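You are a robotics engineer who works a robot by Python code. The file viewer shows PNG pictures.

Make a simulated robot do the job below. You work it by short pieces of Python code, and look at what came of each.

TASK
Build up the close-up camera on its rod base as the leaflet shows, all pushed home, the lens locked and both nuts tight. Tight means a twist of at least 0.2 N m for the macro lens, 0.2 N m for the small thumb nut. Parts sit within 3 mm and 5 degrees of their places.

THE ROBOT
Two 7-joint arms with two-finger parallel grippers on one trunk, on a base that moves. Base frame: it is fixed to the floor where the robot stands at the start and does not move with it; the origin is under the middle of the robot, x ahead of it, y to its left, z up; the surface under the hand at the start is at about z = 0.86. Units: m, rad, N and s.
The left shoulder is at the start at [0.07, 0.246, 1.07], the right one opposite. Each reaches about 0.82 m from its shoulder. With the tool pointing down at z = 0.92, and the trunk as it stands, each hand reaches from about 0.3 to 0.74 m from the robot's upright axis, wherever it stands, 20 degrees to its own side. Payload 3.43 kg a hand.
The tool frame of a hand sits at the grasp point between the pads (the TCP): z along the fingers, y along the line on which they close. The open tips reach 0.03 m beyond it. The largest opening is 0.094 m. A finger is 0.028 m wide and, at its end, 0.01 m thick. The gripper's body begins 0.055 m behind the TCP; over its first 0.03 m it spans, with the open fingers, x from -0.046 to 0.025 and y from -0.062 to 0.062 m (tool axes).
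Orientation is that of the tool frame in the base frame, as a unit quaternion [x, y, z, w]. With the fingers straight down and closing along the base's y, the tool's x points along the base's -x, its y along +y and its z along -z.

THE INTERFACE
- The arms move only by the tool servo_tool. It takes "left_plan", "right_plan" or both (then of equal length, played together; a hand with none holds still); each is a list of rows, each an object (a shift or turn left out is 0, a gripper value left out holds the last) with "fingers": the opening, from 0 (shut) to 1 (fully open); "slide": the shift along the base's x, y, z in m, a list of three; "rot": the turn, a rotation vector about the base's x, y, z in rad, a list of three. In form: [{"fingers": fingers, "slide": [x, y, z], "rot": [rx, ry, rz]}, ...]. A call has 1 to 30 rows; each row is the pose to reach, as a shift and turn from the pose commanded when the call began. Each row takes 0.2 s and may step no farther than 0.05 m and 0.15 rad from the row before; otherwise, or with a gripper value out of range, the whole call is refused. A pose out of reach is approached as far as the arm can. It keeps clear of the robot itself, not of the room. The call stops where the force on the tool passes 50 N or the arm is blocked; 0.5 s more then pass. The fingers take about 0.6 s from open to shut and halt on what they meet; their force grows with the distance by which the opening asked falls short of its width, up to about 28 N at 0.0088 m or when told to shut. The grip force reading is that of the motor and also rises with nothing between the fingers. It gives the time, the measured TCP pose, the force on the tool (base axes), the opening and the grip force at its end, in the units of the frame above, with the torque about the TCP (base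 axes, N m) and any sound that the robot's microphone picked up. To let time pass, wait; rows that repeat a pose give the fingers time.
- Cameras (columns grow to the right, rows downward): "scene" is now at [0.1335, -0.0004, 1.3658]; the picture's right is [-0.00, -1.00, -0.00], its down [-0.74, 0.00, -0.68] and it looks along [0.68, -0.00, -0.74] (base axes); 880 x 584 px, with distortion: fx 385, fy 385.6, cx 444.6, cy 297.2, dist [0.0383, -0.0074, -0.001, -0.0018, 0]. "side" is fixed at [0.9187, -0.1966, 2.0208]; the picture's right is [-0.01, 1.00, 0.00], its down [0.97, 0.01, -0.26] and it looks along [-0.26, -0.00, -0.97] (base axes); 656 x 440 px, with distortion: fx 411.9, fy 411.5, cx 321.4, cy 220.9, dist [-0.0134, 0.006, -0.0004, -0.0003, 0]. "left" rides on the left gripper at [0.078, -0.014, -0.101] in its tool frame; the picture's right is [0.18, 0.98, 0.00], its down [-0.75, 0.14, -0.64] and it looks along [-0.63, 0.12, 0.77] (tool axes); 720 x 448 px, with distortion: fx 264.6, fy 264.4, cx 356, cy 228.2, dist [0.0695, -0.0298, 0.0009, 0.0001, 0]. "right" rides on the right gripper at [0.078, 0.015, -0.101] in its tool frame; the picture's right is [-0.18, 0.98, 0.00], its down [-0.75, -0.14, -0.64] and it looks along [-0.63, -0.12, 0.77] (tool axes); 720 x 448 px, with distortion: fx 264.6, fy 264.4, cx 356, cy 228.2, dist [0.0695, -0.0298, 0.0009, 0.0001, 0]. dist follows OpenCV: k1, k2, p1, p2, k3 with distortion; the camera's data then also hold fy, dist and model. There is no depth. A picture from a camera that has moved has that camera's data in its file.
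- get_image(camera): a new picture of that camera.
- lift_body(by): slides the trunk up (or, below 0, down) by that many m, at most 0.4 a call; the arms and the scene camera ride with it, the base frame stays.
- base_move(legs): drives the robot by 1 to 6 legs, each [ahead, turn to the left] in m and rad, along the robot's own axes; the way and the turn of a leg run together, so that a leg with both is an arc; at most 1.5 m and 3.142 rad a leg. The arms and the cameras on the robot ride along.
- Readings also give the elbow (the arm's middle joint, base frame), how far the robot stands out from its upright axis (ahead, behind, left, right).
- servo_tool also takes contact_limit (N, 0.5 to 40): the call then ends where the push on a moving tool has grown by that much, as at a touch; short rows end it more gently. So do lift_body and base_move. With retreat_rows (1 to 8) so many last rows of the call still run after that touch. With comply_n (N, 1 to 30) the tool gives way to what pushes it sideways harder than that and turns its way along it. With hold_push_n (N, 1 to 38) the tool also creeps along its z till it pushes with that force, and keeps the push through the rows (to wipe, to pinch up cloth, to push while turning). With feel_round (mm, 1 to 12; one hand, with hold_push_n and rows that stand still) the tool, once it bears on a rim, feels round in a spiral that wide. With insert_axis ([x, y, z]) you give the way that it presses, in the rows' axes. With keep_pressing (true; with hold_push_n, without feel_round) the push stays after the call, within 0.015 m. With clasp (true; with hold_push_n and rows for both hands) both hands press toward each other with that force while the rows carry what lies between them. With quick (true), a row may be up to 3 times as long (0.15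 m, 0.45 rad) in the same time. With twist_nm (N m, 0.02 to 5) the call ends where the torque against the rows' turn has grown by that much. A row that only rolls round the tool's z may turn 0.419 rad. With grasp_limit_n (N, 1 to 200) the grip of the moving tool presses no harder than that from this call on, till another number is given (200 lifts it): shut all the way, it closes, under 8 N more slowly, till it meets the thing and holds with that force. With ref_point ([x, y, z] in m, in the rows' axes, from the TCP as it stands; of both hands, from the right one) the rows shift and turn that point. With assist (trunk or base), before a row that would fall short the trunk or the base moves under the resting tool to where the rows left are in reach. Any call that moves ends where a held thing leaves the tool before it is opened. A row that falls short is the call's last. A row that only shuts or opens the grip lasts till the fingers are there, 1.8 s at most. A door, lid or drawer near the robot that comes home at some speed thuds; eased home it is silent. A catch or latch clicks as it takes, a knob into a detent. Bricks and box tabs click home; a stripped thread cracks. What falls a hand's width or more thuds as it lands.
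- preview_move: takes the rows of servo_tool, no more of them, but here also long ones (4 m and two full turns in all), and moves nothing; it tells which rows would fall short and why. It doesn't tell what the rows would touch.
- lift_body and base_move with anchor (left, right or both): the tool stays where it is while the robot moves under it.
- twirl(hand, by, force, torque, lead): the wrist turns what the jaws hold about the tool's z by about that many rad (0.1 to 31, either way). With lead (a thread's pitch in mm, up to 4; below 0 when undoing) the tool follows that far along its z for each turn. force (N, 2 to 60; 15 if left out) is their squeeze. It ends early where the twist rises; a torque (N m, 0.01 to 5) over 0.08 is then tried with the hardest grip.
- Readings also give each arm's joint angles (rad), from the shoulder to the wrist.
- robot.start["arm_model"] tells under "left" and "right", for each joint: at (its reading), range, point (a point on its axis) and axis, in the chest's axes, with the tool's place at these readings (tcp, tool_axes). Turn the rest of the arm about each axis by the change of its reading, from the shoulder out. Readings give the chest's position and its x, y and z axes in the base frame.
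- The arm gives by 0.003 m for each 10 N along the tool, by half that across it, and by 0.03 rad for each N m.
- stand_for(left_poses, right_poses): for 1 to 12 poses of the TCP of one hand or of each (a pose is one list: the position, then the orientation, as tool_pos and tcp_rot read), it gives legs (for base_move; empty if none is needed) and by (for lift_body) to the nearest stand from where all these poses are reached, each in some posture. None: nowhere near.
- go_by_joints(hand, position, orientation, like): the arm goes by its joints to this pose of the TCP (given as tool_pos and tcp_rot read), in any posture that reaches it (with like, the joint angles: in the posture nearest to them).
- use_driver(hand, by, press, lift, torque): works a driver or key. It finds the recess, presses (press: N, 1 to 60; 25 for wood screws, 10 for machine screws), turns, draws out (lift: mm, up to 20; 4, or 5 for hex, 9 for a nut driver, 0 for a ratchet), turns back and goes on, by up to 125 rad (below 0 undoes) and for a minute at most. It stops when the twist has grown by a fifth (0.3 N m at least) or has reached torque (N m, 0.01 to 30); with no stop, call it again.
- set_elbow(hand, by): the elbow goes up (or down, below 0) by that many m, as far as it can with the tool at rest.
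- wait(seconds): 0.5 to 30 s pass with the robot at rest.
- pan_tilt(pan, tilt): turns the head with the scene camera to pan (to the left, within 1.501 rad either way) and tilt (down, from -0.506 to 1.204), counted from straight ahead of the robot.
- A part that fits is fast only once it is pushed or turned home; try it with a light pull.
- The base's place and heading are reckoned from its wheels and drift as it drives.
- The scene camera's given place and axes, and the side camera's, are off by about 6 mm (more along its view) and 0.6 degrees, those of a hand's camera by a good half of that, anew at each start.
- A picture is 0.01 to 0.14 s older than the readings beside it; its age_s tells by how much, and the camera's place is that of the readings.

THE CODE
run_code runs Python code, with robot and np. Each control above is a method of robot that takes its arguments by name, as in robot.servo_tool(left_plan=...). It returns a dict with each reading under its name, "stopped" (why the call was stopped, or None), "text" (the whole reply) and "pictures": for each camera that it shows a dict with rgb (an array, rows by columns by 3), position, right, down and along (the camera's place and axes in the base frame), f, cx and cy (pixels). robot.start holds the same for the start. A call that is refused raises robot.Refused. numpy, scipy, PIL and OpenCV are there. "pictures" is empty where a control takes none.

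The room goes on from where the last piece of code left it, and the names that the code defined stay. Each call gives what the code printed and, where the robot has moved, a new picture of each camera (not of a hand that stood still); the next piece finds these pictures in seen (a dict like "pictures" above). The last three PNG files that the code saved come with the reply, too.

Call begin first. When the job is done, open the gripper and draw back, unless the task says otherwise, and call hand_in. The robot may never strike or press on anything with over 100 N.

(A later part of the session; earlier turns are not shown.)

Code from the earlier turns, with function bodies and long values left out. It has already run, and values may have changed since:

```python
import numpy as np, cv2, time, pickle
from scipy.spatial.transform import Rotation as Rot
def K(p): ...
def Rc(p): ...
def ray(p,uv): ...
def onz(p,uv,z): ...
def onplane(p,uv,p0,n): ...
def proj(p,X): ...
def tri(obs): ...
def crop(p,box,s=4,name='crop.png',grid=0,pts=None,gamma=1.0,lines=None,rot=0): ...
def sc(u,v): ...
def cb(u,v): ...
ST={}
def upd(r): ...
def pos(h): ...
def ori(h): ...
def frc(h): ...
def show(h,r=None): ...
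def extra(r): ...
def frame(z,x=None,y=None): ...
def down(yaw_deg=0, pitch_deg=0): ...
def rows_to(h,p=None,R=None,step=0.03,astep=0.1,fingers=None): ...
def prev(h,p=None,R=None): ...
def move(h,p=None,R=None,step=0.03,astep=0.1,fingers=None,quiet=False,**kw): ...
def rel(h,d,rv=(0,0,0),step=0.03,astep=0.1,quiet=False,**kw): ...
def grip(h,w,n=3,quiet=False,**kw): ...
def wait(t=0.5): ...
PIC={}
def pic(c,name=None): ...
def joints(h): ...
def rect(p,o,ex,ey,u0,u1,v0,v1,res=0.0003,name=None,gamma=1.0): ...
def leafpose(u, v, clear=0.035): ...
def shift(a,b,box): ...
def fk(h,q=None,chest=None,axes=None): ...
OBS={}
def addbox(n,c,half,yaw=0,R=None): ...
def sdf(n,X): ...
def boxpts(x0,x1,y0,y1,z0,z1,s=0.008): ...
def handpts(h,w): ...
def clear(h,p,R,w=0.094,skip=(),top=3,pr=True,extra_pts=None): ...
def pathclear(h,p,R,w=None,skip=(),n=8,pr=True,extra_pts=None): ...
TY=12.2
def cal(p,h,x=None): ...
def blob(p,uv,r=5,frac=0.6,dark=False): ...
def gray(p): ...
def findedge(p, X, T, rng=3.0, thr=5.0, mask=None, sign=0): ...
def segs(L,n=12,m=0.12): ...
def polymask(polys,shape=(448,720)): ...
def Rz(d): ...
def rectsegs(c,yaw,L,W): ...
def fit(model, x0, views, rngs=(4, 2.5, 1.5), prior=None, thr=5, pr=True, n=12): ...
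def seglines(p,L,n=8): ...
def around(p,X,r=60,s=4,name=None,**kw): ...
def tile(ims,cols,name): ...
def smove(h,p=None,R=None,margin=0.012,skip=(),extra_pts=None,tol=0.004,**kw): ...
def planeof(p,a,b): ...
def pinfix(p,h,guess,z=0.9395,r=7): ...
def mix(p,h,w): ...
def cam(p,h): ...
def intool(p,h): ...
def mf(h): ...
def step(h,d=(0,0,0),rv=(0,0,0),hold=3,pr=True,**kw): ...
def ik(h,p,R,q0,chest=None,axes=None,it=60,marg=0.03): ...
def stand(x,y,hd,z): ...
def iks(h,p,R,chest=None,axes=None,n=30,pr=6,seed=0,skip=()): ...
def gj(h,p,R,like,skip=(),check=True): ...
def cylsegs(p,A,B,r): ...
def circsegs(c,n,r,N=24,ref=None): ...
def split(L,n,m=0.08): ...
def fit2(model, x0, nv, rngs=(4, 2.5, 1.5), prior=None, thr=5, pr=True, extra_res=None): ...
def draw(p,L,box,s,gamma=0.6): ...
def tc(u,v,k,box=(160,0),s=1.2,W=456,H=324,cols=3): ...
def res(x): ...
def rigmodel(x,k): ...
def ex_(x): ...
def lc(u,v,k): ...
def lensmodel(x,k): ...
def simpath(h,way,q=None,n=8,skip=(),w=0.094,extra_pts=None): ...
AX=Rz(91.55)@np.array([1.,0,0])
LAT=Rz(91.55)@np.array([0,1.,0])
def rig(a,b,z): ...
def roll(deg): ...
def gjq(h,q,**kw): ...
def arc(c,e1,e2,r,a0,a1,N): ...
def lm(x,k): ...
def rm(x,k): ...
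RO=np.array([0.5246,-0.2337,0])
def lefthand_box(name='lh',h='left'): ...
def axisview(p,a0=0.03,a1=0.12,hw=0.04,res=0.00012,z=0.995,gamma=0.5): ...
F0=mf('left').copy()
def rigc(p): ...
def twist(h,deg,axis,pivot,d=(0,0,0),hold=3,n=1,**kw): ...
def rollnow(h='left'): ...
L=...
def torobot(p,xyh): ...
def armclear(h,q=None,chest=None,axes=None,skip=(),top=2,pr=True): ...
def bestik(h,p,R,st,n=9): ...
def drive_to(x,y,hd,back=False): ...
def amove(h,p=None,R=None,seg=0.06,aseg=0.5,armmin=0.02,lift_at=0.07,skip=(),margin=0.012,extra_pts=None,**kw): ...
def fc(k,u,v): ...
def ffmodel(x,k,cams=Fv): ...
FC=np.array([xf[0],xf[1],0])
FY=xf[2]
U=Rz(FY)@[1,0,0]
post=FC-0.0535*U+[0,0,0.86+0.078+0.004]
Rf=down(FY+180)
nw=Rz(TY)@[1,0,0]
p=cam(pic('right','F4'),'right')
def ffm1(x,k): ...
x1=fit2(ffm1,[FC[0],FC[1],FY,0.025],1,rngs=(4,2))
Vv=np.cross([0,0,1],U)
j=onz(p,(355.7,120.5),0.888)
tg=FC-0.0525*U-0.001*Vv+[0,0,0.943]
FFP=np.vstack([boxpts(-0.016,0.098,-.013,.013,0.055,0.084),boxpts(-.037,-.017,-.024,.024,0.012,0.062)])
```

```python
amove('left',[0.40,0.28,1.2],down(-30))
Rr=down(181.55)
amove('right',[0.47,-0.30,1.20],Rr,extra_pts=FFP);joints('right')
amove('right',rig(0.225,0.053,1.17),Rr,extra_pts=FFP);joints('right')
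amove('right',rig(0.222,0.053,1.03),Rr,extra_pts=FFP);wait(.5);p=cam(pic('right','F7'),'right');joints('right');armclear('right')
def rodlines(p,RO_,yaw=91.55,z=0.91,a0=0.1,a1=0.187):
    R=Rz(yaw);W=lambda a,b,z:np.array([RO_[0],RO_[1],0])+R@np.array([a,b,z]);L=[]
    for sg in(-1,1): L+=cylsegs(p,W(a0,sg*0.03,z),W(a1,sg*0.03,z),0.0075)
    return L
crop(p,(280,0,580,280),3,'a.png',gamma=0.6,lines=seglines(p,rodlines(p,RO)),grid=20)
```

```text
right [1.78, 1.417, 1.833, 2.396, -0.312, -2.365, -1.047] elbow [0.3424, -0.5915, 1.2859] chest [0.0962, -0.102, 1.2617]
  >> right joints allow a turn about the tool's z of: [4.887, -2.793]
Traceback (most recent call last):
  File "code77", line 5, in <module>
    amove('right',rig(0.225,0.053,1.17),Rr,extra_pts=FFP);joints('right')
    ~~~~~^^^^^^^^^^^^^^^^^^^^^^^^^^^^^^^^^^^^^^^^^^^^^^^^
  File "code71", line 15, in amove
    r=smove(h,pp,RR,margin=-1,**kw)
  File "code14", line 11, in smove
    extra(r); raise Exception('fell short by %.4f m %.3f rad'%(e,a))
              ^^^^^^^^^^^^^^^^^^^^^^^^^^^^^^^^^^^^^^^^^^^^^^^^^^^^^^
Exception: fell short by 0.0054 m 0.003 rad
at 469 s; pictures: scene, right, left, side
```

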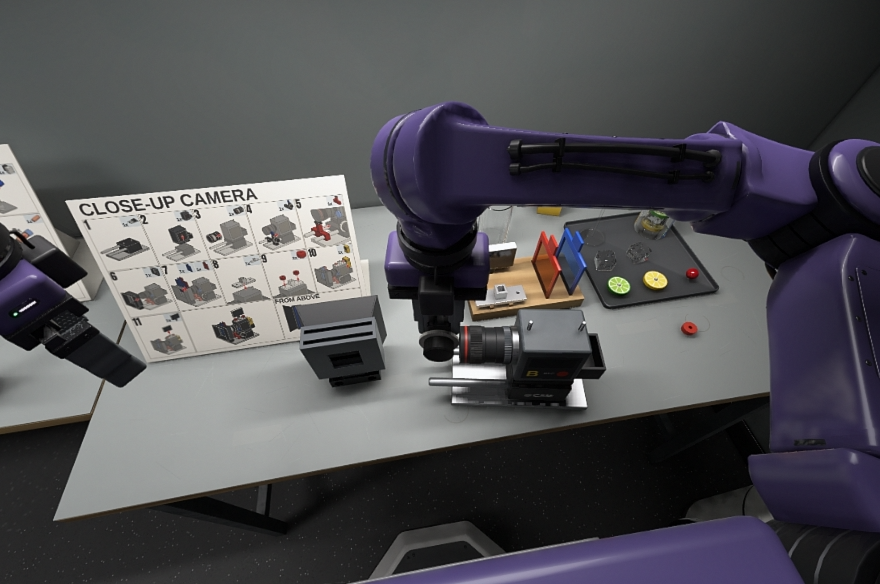

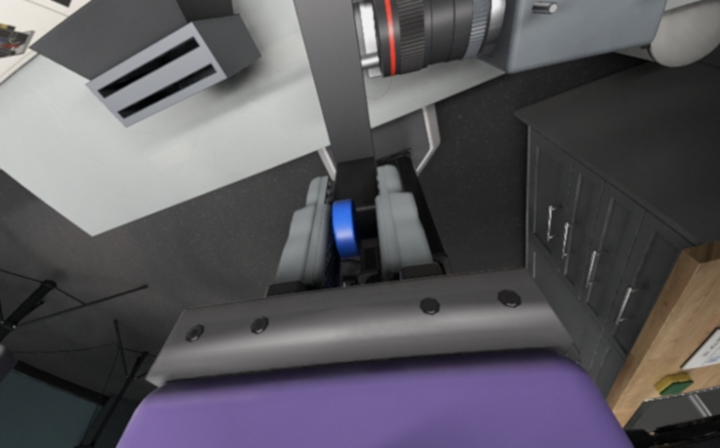

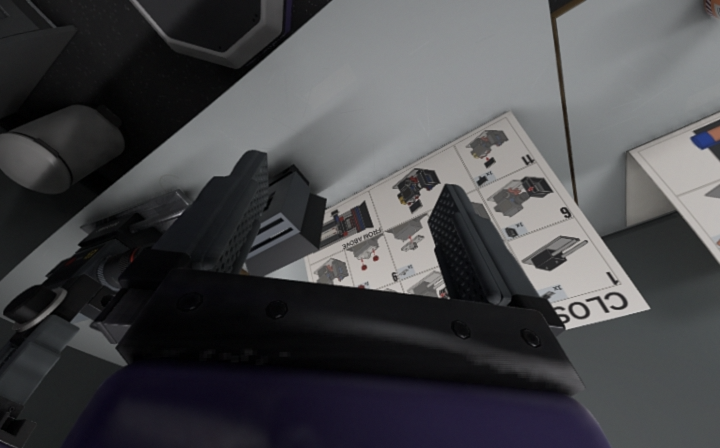

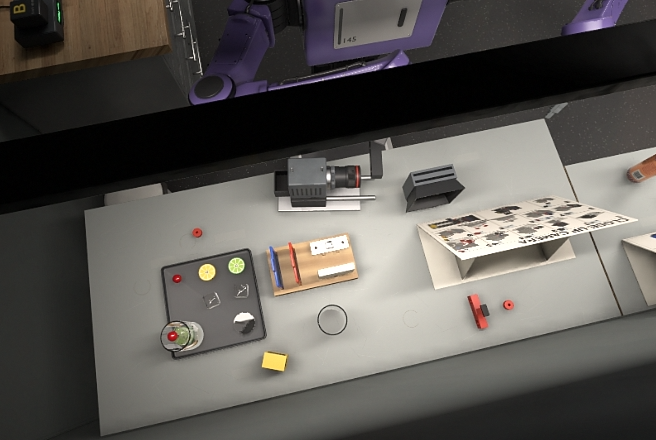

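```python
_am=amove
def amove(*a,**k):
    k.setdefault('tol',0.009);return _am(*a,**k)
wait(.5);show('right')
amove('right',rig(0.225,0.053,1.17),Rr,extra_pts=FFP)
amove('right',rig(0.222,0.053,1.03),Rr,extra_pts=FFP);wait(.5);p=cam(pic('right','F7'),'right');joints('right');armclear('right')
def rodlines(p,RO_,yaw=91.55,z=0.91,a0=0.1,a1=0.187):
    R=Rz(yaw);W=lambda a,b,z:np.array([RO_[0],RO_[1],0])+R@np.array([a,b,z]);L=[]
    for sg in(-1,1): L+=cylsegs(p,W(a0,sg*0.03,z),W(a1,sg*0.03,z),0.0075)
    return L
crop(p,(280,0,580,280),3,'a.png',gamma=0.6,lines=seglines(p,rodlines(p,RO)),grid=20)
```

```text
right pos [ 0.4648 -0.0703  1.1727] x [ 1.    0.03 -0.  ] z [ 0.    -0.002 -1.   ] F [0.6, 0.8, -2.7] T [0.0, 0.04, -0.01] open 0.0254 grip 28.2 stop None
right [1.398, 0.37, 1.606, 1.929, -1.091, -1.955, -0.777] elbow [0.5032, -0.345, 1.2145] chest [0.0972, -0.1025, 1.2624]
arm clear [(0.0939, 'fore1', 'studR'), (0.0982, 'fore1', 'studF')]
at 477 s; pictures: scene, right, side, a.png
```

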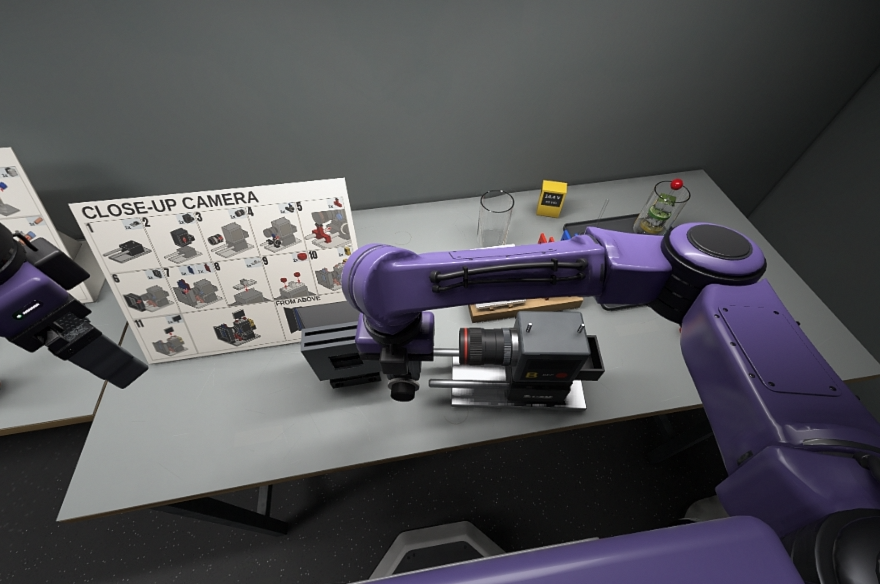

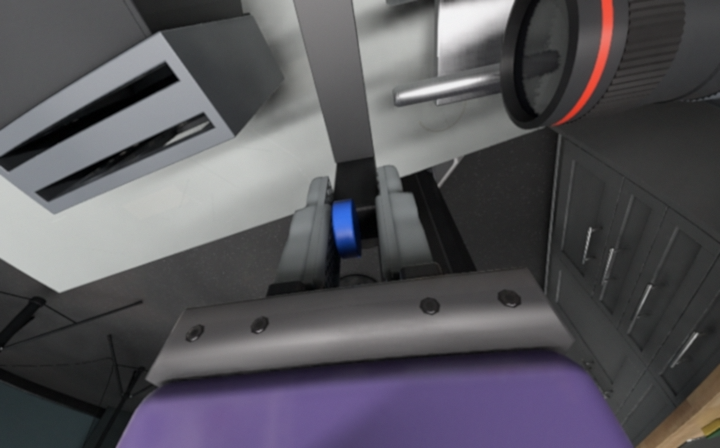

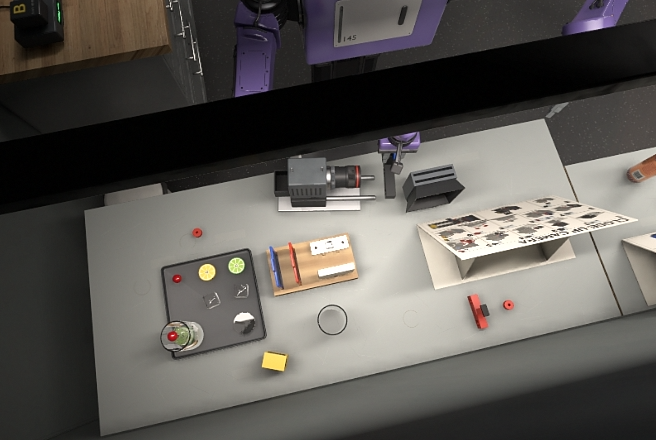

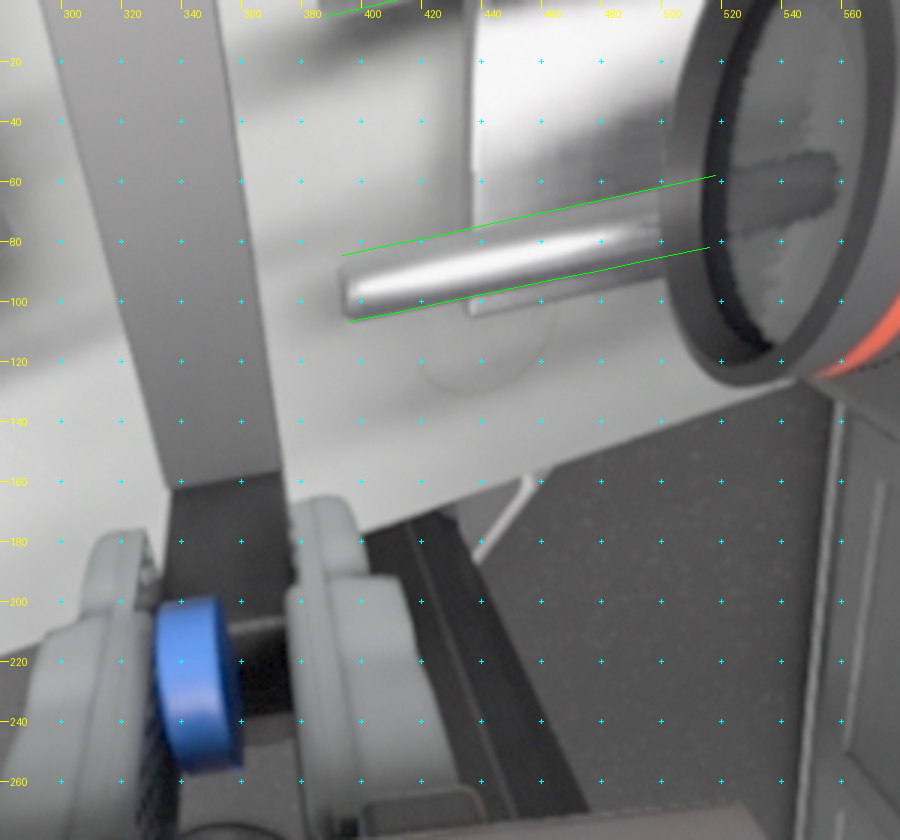

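```python
upd(robot.set_elbow(hand='right',by=0.08))
amove('right',rig(0.212,0.053,0.979),Rr,extra_pts=FFP,margin=0.004,step=0.01);wait(.5);p=cam(pic('right','F8'),'right');joints('right');armclear('right');print(rigc(pos('right')));show('right')
for k in('F5','F6','F8'):
    q=intool(PIC[k],'right')
    x=fit2(lambda x,k:(q,None,split([(np.array([x[0],-0.009,0.055]),np.array([x[0],0.009,0.055]))],8)),[0.009],1,rngs=(5,2))
x=fit2(lambda x,k:(p,None,split(rodlines(p,RO+[x[0],0,0],a0=0.12,a1=0.18)[2:],10)),[0.],1,rngs=(3,2),thr=2)
crop(p,(300,40,520,220),4,'a.png',gamma=0.6,lines=seglines(p,rodlines(p,RO+[x[0],0,0])),grid=20)
s=pic('scene');around(s,rig(0.19,0,0.92),(45,45),9,'b.png',gamma=0.6)
```

```text
right [1.609, 0.349, 1.278, 1.929, -1.185, -1.546, -0.922] elbow [0.5071, -0.3425, 1.2585] chest [0.0979, -0.1013, 1.2583]
arm clear [(0.1055, 'fore2', 'studF'), (0.1072, 'wrist', 'lens')]
[0.212  0.0514 0.9765]
right pos [ 0.4675 -0.0232  0.9765] x [1.    0.022 0.002] z [ 0.002 -0.002 -1.   ] F [-1.0, 0.4, -3.0] T [0.02, 0.06, 0.01] open 0.0254 grip 28.0 stop None
fit [0.0071] n 8 med px 0.04
fit [0.0071] n 8 med px 0.03
fit [0.0072] n 8 med px 0.01
fit [0.0002] n 18 med px 0.15
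at 480 s; pictures: scene, right, side, a.png, b.png
```

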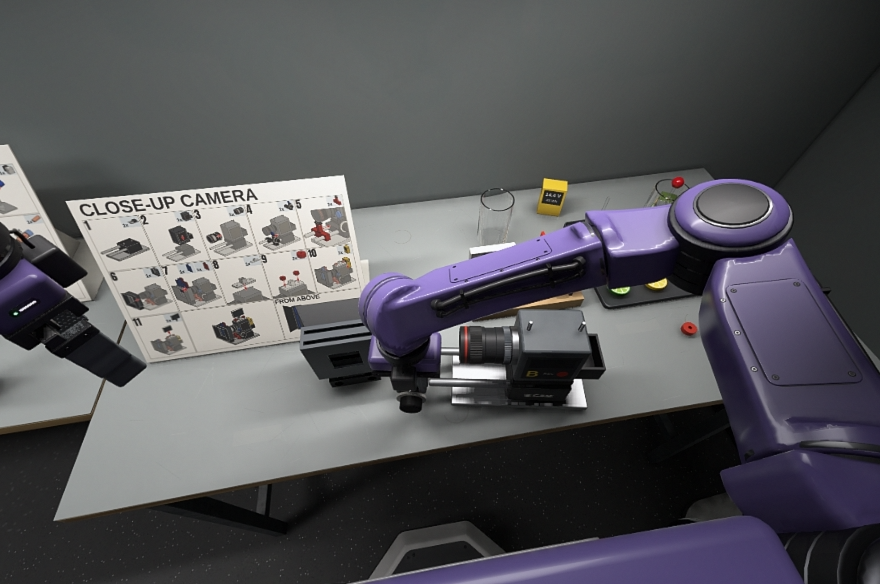

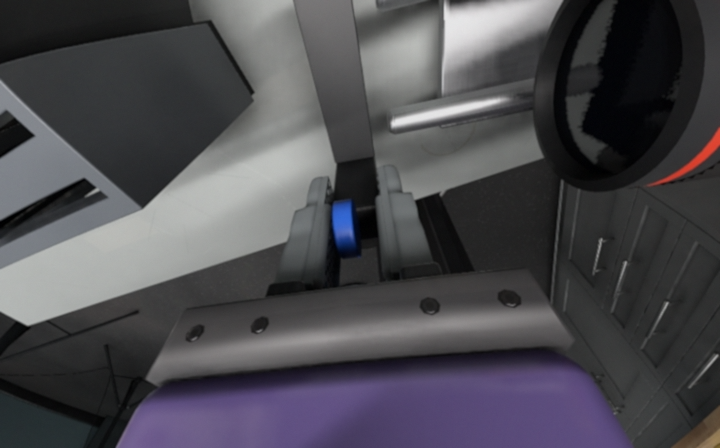

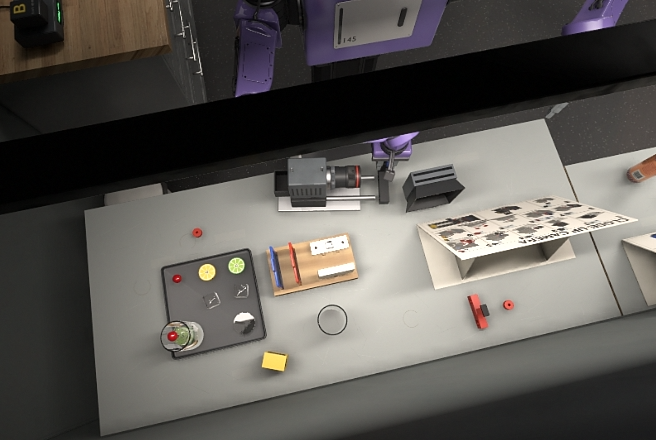

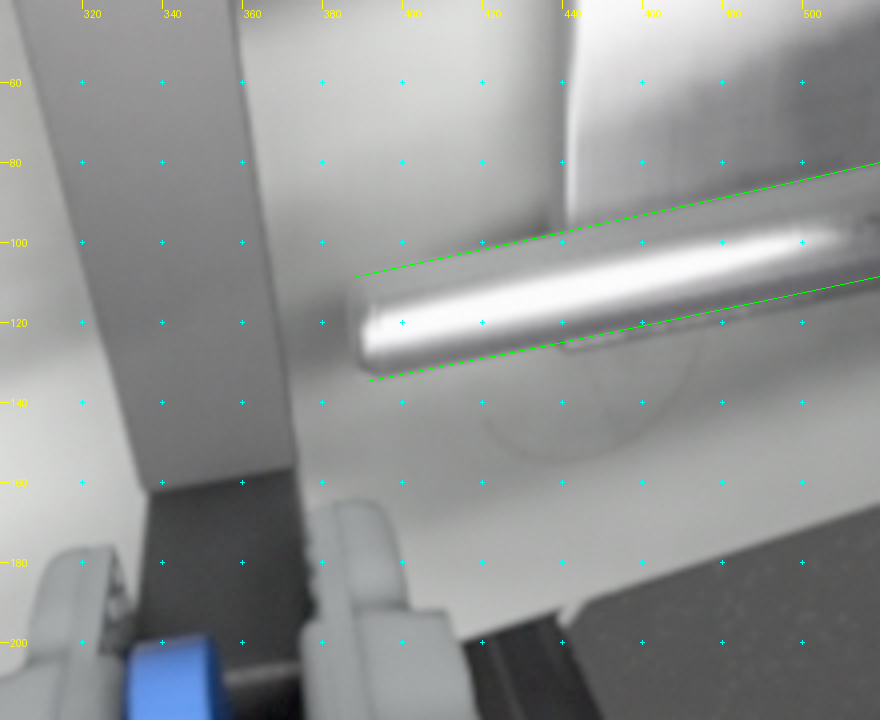

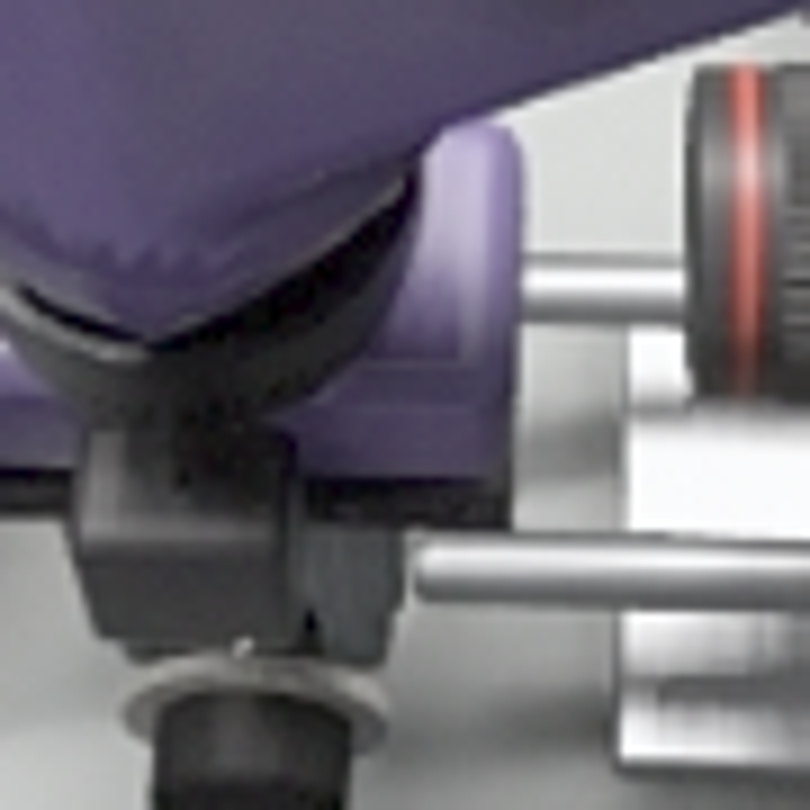

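```python
def rstep(h,da=0,db=0,dz=0,rv=(0,0,0),pr=True,hold=3):
    r=step(h,da*AX+db*LAT+[0,0,dz],rv,pr=False,hold=hold);M=np.array([AX,LAT,[0,0,1]])
    if pr: print((rigc(pos(h))*1000).round(1),'F',(M@(mf(h)-F0)).round(1),'T',(M@(np.array(ST[h+'_ft_torque'])-T0_)).round(2),r['stopped'] or '')
    return M@(mf(h)-F0)
def tare(h):
    global F0,T0_
    wait(1.0);F0=mf(h).copy();T0_=np.mean([wait(.5) and ST[h+'_ft_torque'] for i in range(3)],0);print('tare',F0,T0_.round(3))
tare('right')
rstep('right',-0.002,0,0.002)
for i in range(3): rstep('right',-0.002)
for i in range(14):
    f=rstep('right',-0.001)
    if np.linalg.norm(f)>4: break
```

```text
tare [-0.05 -0.11 -2.44] [ 0.007  0.023 -0.01 ]
[209.3  52.  981.2] F [-0.1  0.2  0.1] T [-0.03  0.01  0.02] 
[208.3  52.2 982.9] F [0.1 0.1 0. ] T [-0.    0.03  0.03] 
[206.1  52.2 981.5] F [ 0.1 -0.3 -0.2] T [0.02 0.03 0.01] 
[203.9  51.9 982.3] F [-0.2 -0.1 -0.1] T [ 0.02  0.01 -0.02] 
[203.3  53.3 981. ] F [-0.2 -0.1 -0.2] T [0.02 0.01 0.06] 
[201.   53.  981.4] F [ 0.3 -0.1  0.5] T [0.02 0.03 0.02] 
[200.7  53.2 982.6] F [-0.1  0.2  0.1] T [-0.   -0.    0.01] 
[199.9  52.3 981.7] F [-0.4 -0.3  0.2] T [ 0.04 -0.01  0.04] 
[199.2  51.9 981.1] F [ 1.4  0.2 -0.9] T [ 0.04 -0.1   0.13] 
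[198.9  52.2 980.8] F [ 1.7 -1.  -0.5] T [ 0.02 -0.11  0.16] 
[197.  51. 981.] F [ 2.7 -0.4 -1.2] T [ 0.04 -0.19  0.19] 
[196.6  51.1 980.9] F [ 3.4 -1.4 -0.6] T [-0.03 -0.25  0.17] 
[196.6  51.5 980.1] F [ 5.  -2.1 -2.7] T [ 0.04 -0.41  0.21]
at 495 s; pictures: scene, right, side
```

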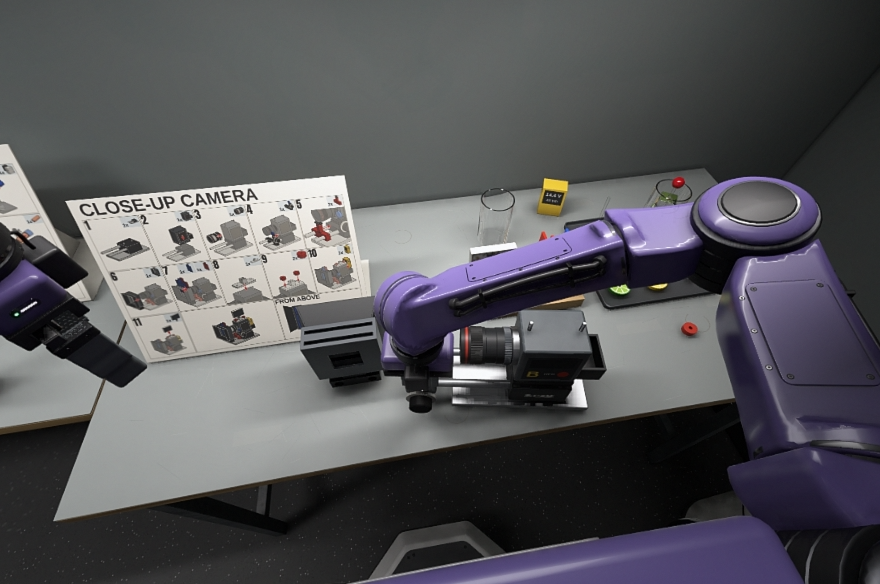

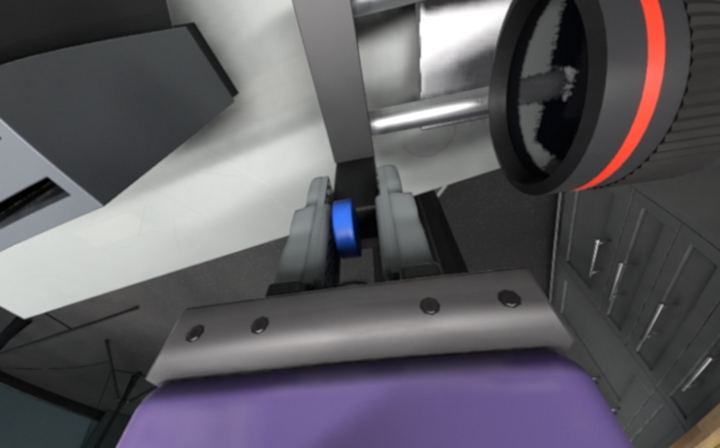

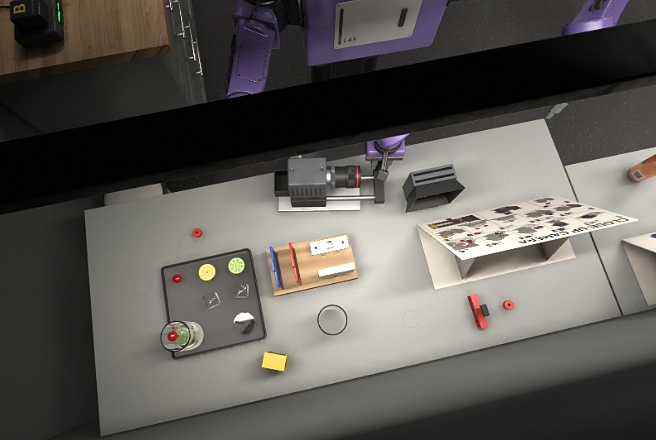

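```python
rstep('right',0.003)
rstep('right',0,-0.001,-0.002)
for i in range(10):
    f=rstep('right',-0.001)
    if np.linalg.norm(f)>4.5: break
```

```text
[198.   53.6 981.8] F [ 1.3 -1.6 -2.2] T [ 0.1  -0.09  0.06] 
[198.3  51.6 979.3] F [ 0.2 -0.3  0.3] T [-0.   -0.01 -0.03] 
[197.   50.9 980.1] F [-0.2  0.2 -0.1] T [0.02 0.01 0.04] 
[196.3  51.3 979. ] F [ 0.  -0.3  0. ] T [-0.02  0.01  0.03] 
[194.7  50.9 980.7] F [ 0.4 -0.3  1. ] T [-0.05  0.03  0.02] 
[194.4  51.8 979.9] F [0.  0.  0.2] T [ 0.02 -0.    0.02] 
[193.3  52.  980.4] F [ 0.4 -0.2  1. ] T [-0.02 -0.    0.02] 
[191.8  51.6 980.7] F [ 0.1 -0.   0.3] T [0.01 0.03 0.04] 
[191.1  51.6 980.9] F [-0.2  0.   0.2] T [0.01 0.03 0.  ] 
[190.3  51.5 980.3] F [ 0.4 -0.7  1.7] T [-0.05 -0.    0.01] 
[189.1  51.4 979.8] F [ 0.2 -0.3  0.6] T [ 0.01 -0.    0.  ] 
[187.2  52.3 978.8] F [-0.  -1.1  0.2] T [-0.07 -0.02  0.03]
at 506 s; pictures: scene, right, side
```

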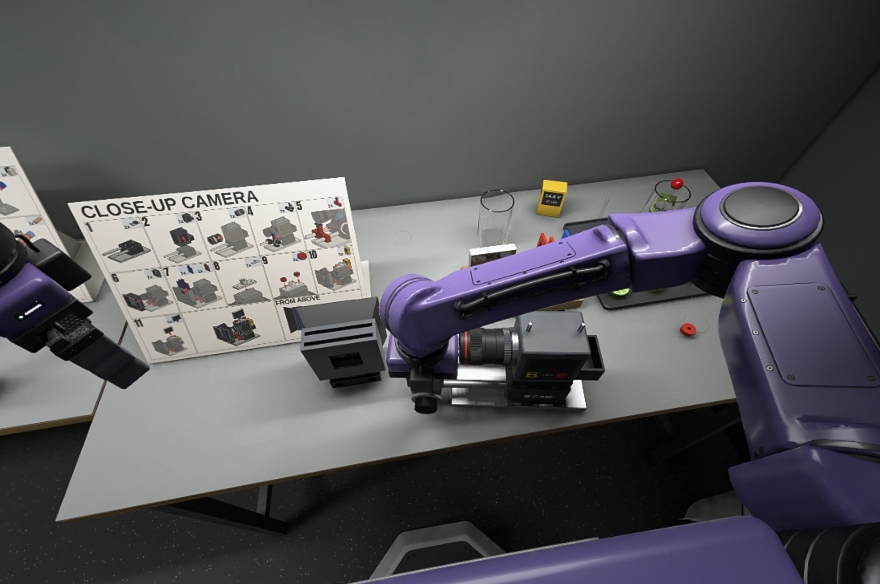

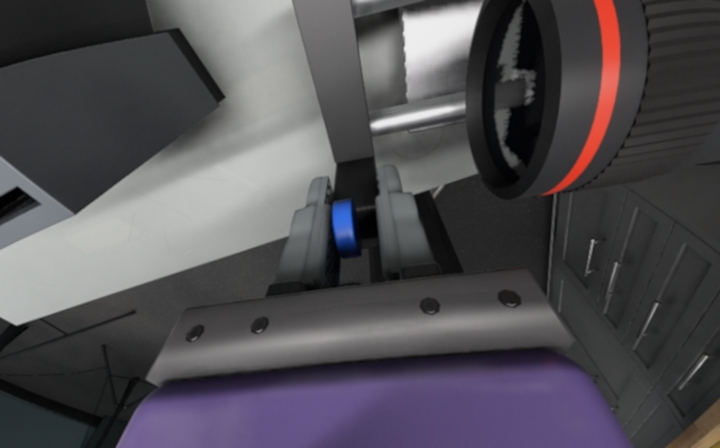

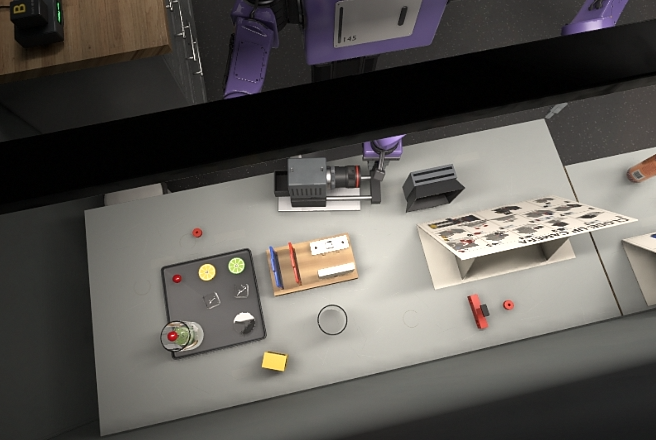

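```python
def slide(h,a_end,ds=0.004,fmax=5,n=40,every=3,kb=0.00025,kz=0.0003):
    f=np.zeros(3)
    for i in range(n):
        a=rigc(pos(h))[0]
        if a<=a_end+0.0005: break
        f=rstep(h,-min(ds,a-a_end),np.clip(kb*f[1],-.001,.001),np.clip(kz*f[2],-.001,.001),pr=(i%every==0),hold=2)
        if np.linalg.norm(f)>fmax or ST['stopped']: print('force',f.round(1),rigc(pos(h)));break
    return f
clear('right',rig(0.12,0.0515,0.98),Rr,0.04,top=5)
slide('right',0.121);print(rigc(pos('right')));armclear('right')
```

```text
clear [(0.0045, 'finger', 'lens'), (0.008, 'body', 'body'), (0.008, 'body', 'mount'), (0.009, 'body', 'lens'), (0.0243, 'finger', 'mount')]
[184.1  50.8 980. ] F [-0.5  0.4  0.3] T [0.02 0.01 0.02] 
[171.6  51.5 980.5] F [-0.   0.5  0.1] T [0.05 0.02 0.  ] 
[159.2  52.1 978.9] F [ 0.1 -0.4 -0. ] T [-0.    0.04 -0.01] 
[147.7  52.  979.5] F [-0.2  0.1  0.5] T [-0.01  0.01  0.03] 
[135.8  51.2 980.4] F [ 1.   0.1 -3.5] T [0.12 0.02 0.01] 
force [1.6 0.1 5.3] [0.1278 0.0508 0.9793]
[0.1278 0.0508 0.9793]
arm clear [(0.0878, 'fore2', 'studF'), (0.0887, 'wrist', 'lens')]
at 517 s; pictures: scene, right, side
```

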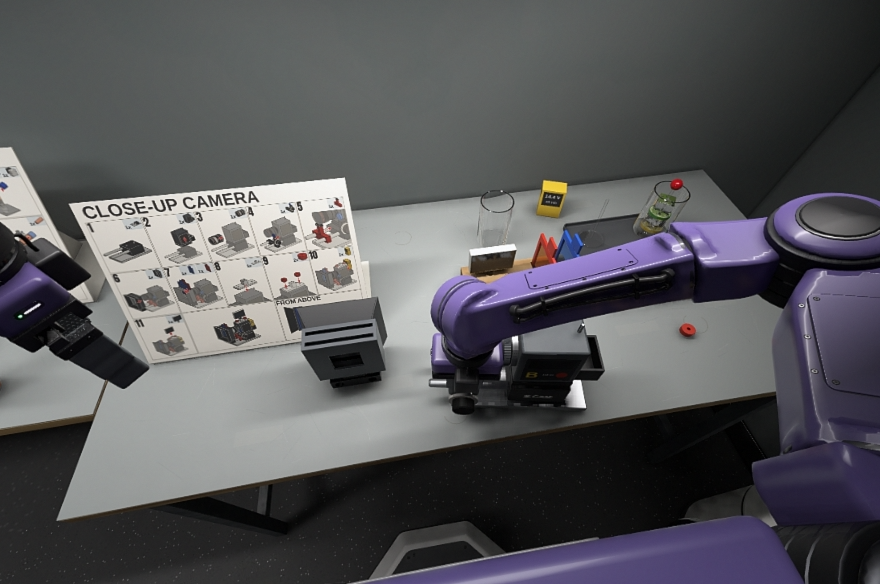

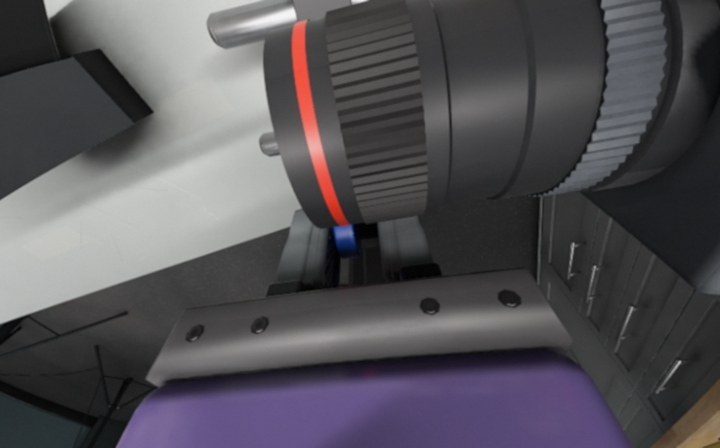

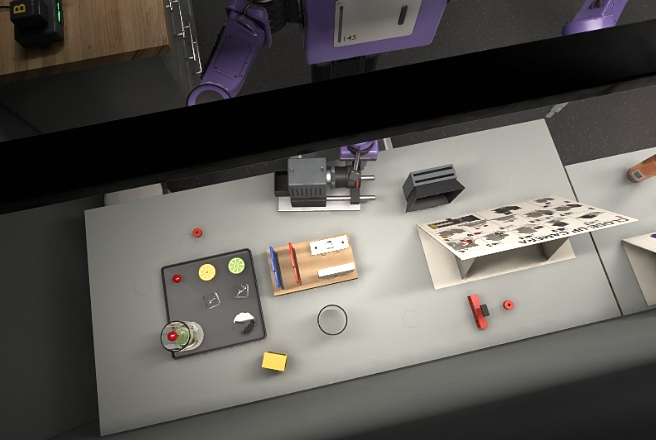

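```python
rstep('right',0,0,0.0007)
grip('right',0.04,quiet=True);a_ff=rigc(pos('right'))[0];print(a_ff)
rel('right',[0,0,0.07],step=0.01,contact_limit=3,quiet=True)
def addff(a):
    addbox('ff',rig(a,0,0.91),[0.013,0.045,0.014],91.55);addbox('ffpost',rig(a,0.056,0.936),[0.013,0.012,0.04],91.55);addbox('ffring',rig(a,0.0715,0.943),[0.024,0.0025,0.024],91.55);addbox('ffgear',rig(a+.004,0.047,0.989),[0.005,0.014,0.014],91.55);addbox('ffknob',rig(a,0.081,0.943),[0.018,0.007,0.018],91.55)
addff(a_ff)
Rk=Rot.from_rotvec(-AX*np.radians(38))*down(181.55);zk=Rk.as_matrix()[:,2];print(Rk.as_matrix().round(2))
tipk=rig(a_ff,0.0885,0.931)
amove('right',rig(a_ff,0.11,1.05),Rr,fingers=0.06/0.094,margin=0.005)
amove('right',tipk-0.085*zk,Rk,margin=0.008);wait(.5);p=cam(pic('right','F9'),'right');joints('right')
clear('right',tipk-0.03*zk,Rk,0.056,top=5)
L=circsegs(rig(a_ff,0.088,0.943),LAT,0.0175)+circsegs(rig(a_ff,0.074,0.943),LAT,0.024)
draw(p,L,(270,60,450,260),4,0.6).save('a.png')
```

```text
[127.9  51.2 979.4] F [ 1.3 -0.2  3. ] T [-0.08 -0.04  0.05] 
0.12741726401709763
[[ 0.79  0.03  0.62]
 [ 0.02 -1.    0.02]
 [ 0.62 -0.   -0.79]]
  >> right hand out of reach, approached as far as the arm can: row 1 (row 1: joint 4 at its end (1 is at the shoulder); short by 0.005 m and 0.035 rad) | right joints allow a turn about the tool's z of: [3.316, -2.618]
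Traceback (most recent call last):
  File "code83", line 11, in <module>
    amove('right',tipk-0.085*zk,Rk,margin=0.008);wait(.5);p=cam(pic('right','F9'),'right');joints('right')
    ~~~~~^^^^^^^^^^^^^^^^^^^^^^^^^^^^^^^^^^^^^^^
  File "code78", line 4, in amove
    k.setdefault('tol',0.009);return _am(*a,**k)
                                     ~~~^^^^^^^^
  File "code71", line 15, in amove
    r=smove(h,pp,RR,margin=-1,**kw)
  File "code14", line 11, in smove
    extra(r); raise Exception('fell short by %.4f m %.3f rad'%(e,a))
              ^^^^^^^^^^^^^^^^^^^^^^^^^^^^^^^^^^^^^^^^^^^^^^^^^^^^^^
Exception: fell short by 0.0274 m 0.291 rad
at 526 s; pictures: scene, right, side
```

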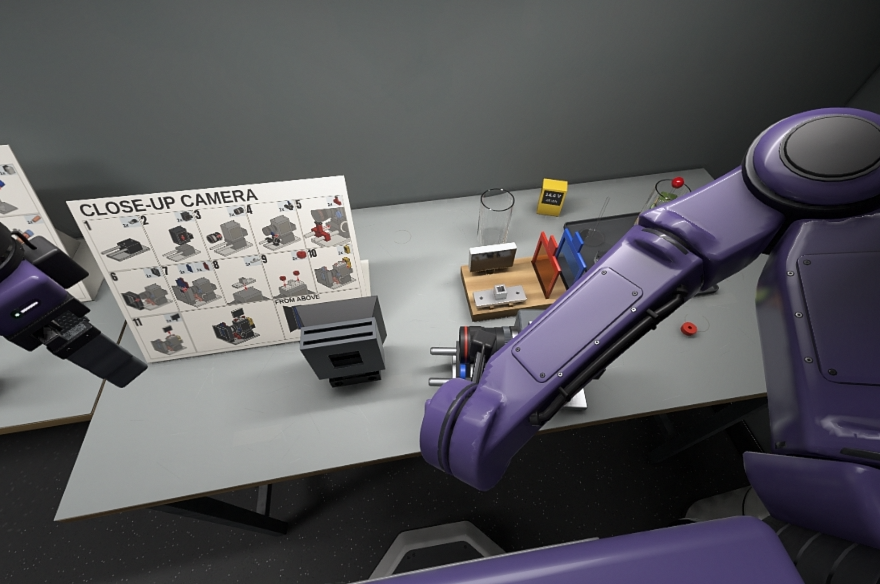

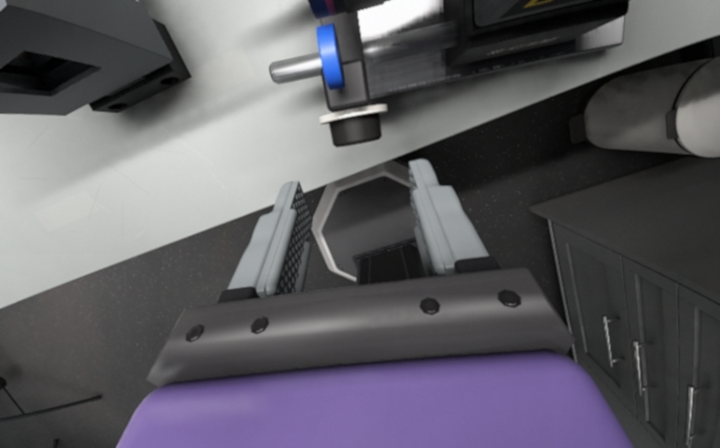

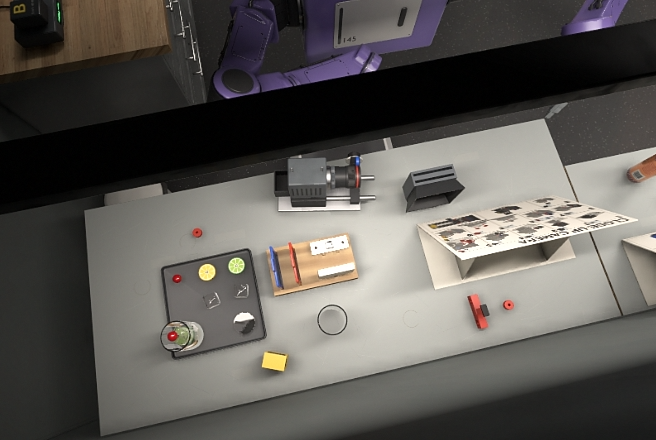

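```python
r=upd(robot.base_move(legs=[[-0.12,0]]));extra(r);print(ST['robot x, y, heading'])
amove('right',tipk-0.085*zk,Rk,margin=0.008);wait(.5);p=cam(pic('right','F9'),'right');joints('right')
clear('right',tipk-0.03*zk,Rk,0.056,top=5)
L=circsegs(rig(a_ff,0.088,0.943),LAT,0.0175)+circsegs(rig(a_ff,0.074,0.943),LAT,0.024)
draw(p,L,(270,60,450,260),4,0.6).save('a.png')
```

```text
[-0.0209, -0.1285, 0.201]
right [1.831, 0.367, 0.998, 2.292, -1.751, -1.728, -0.354] elbow [0.3802, -0.3755, 1.3154] chest [-0.0199, -0.1262, 1.259]
clear [(0.0053, 'finger', 'ffring'), (0.01, 'finger', 'ffknob'), (0.0177, 'finger', 'ffpost'), (0.039, 'finger', 'ff'), (0.0397, 'finger', 'ffgear')]
at 530 s; pictures: scene, right, left, side, a.png
```

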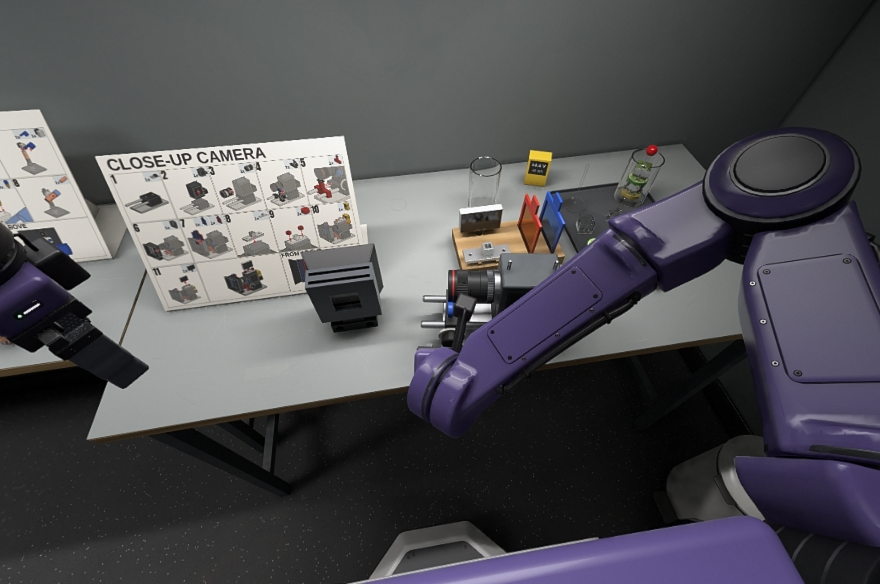

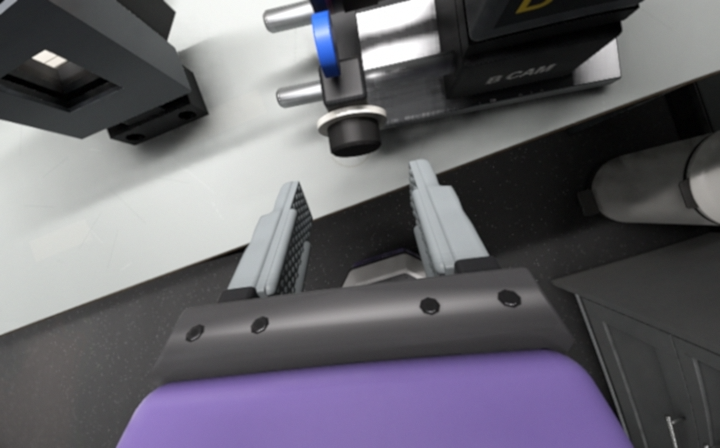

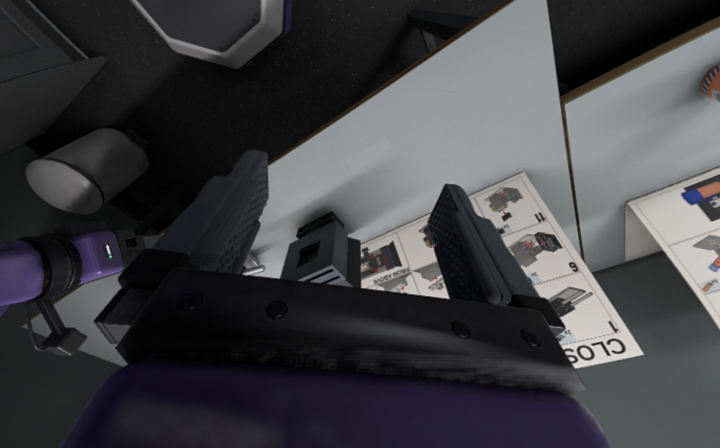

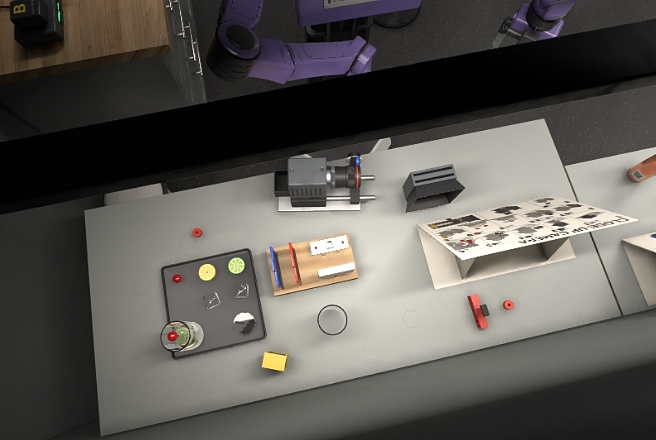

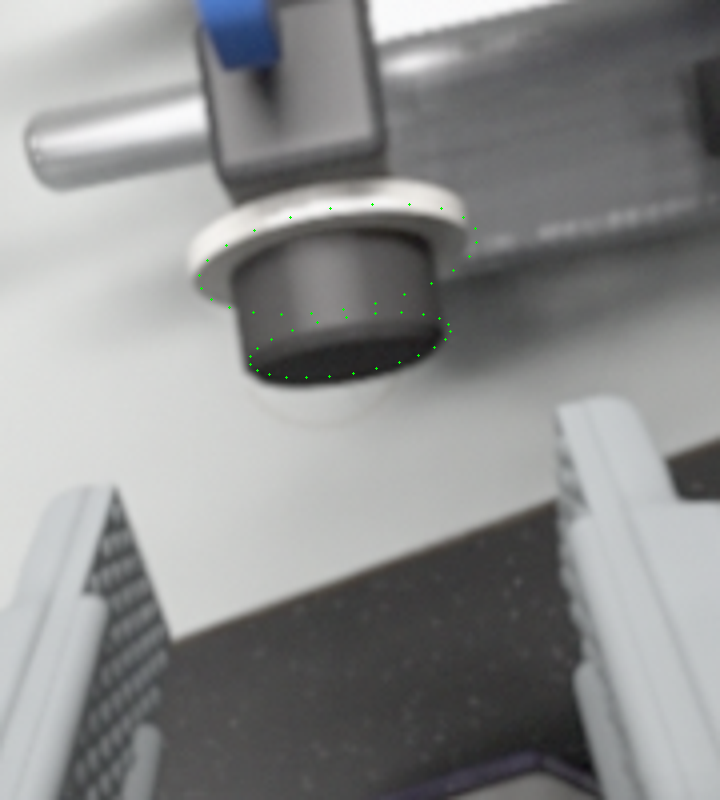

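```python
tipk=rig(a_ff+0.001,0.0895,0.930)
amove('right',tipk-0.03*zk,Rk,margin=0.003,step=0.01,contact_limit=3)
tare('right')
grip('right',0.042,quiet=True);grip('right',0)
for n in('ff','ffpost','ffring','ffgear','ffknob'): del OBS[n]
f=rstep('right')
slide('right',0.068,fmax=7,kb=0.0001,kz=0.0001)
for i in range(12):
    f=rstep('right',-0.0012)
    if f[0]>5 or np.linalg.norm(f)>9: break
```

```text
tare [-0.13  0.18  0.1 ] [0.    0.017 0.   ]
  >> right joints allow a turn about the tool's z of: [4.538, -2.793]
right pos [ 0.4124 -0.1071  0.9543] x [0.787 0.017 0.617] z [ 0.616  0.019 -0.787] F [0.5, 0.4, 0.0] T [0.01, -0.03, -0.01] open 0.035 grip 28.2 stop None
[129.6 108.7 954.3] F [-0.1  0.   0. ] T [-0.04  0.01 -0.01] 
[125.2 107.8 954.5] F [1.  0.4 0.6] T [-0.05 -0.03  0.08] 
[112.2 108.4 955.1] F [ 0.8 -0.1  0.2] T [-0.06 -0.02  0.06] 
[ 99.8 109.3 954.2] F [0.3 0.2 0.5] T [0.01 0.04 0.09] 
[ 88.1 107.7 954.1] F [0.5 0.3 0.9] T [-0.02  0.03  0.  ] 
[ 77.8 107.9 954.2] F [ 1.3 -0.1  0.4] T [-0.02  0.   -0.01] 
[ 66.5 108.3 955. ] F [ 0.5 -0.   0.7] T [-0.05 -0.03  0.07] 
[ 66.  108.1 954.5] F [ 0.6  0.3 -0.1] T [-0.01 -0.03  0.07] 
[ 62.9 108.2 954.6] F [0.8 0.  0.3] T [-0.08 -0.01  0.09] 
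[ 62.3 108.2 954.6] F [ 0.4 -0.1  0.3] T [ 0.01 -0.    0.11] 
[ 62.3 108.8 954.3] F [ 0.6 -0.1 -0. ] T [-0.02 -0.03  0.08] 
[ 60.4 107.7 954.2] F [ 1.4  0.2 -0. ] T [-0.04  0.    0.21] 
[ 60.4 107.7 954.2] F [ 1.6  0.2 -0.2] T [-0.05 -0.04  0.23] 
[ 60.  107.7 954.3] F [ 4.   0.  -0.1] T [-0.03 -0.04  0.28] 
[ 59.9 107.5 952.7] F [ 5.7 -0.  -0.1] T [ 0.   -0.09  0.34]
at 557 s; pictures: scene, right, side
```

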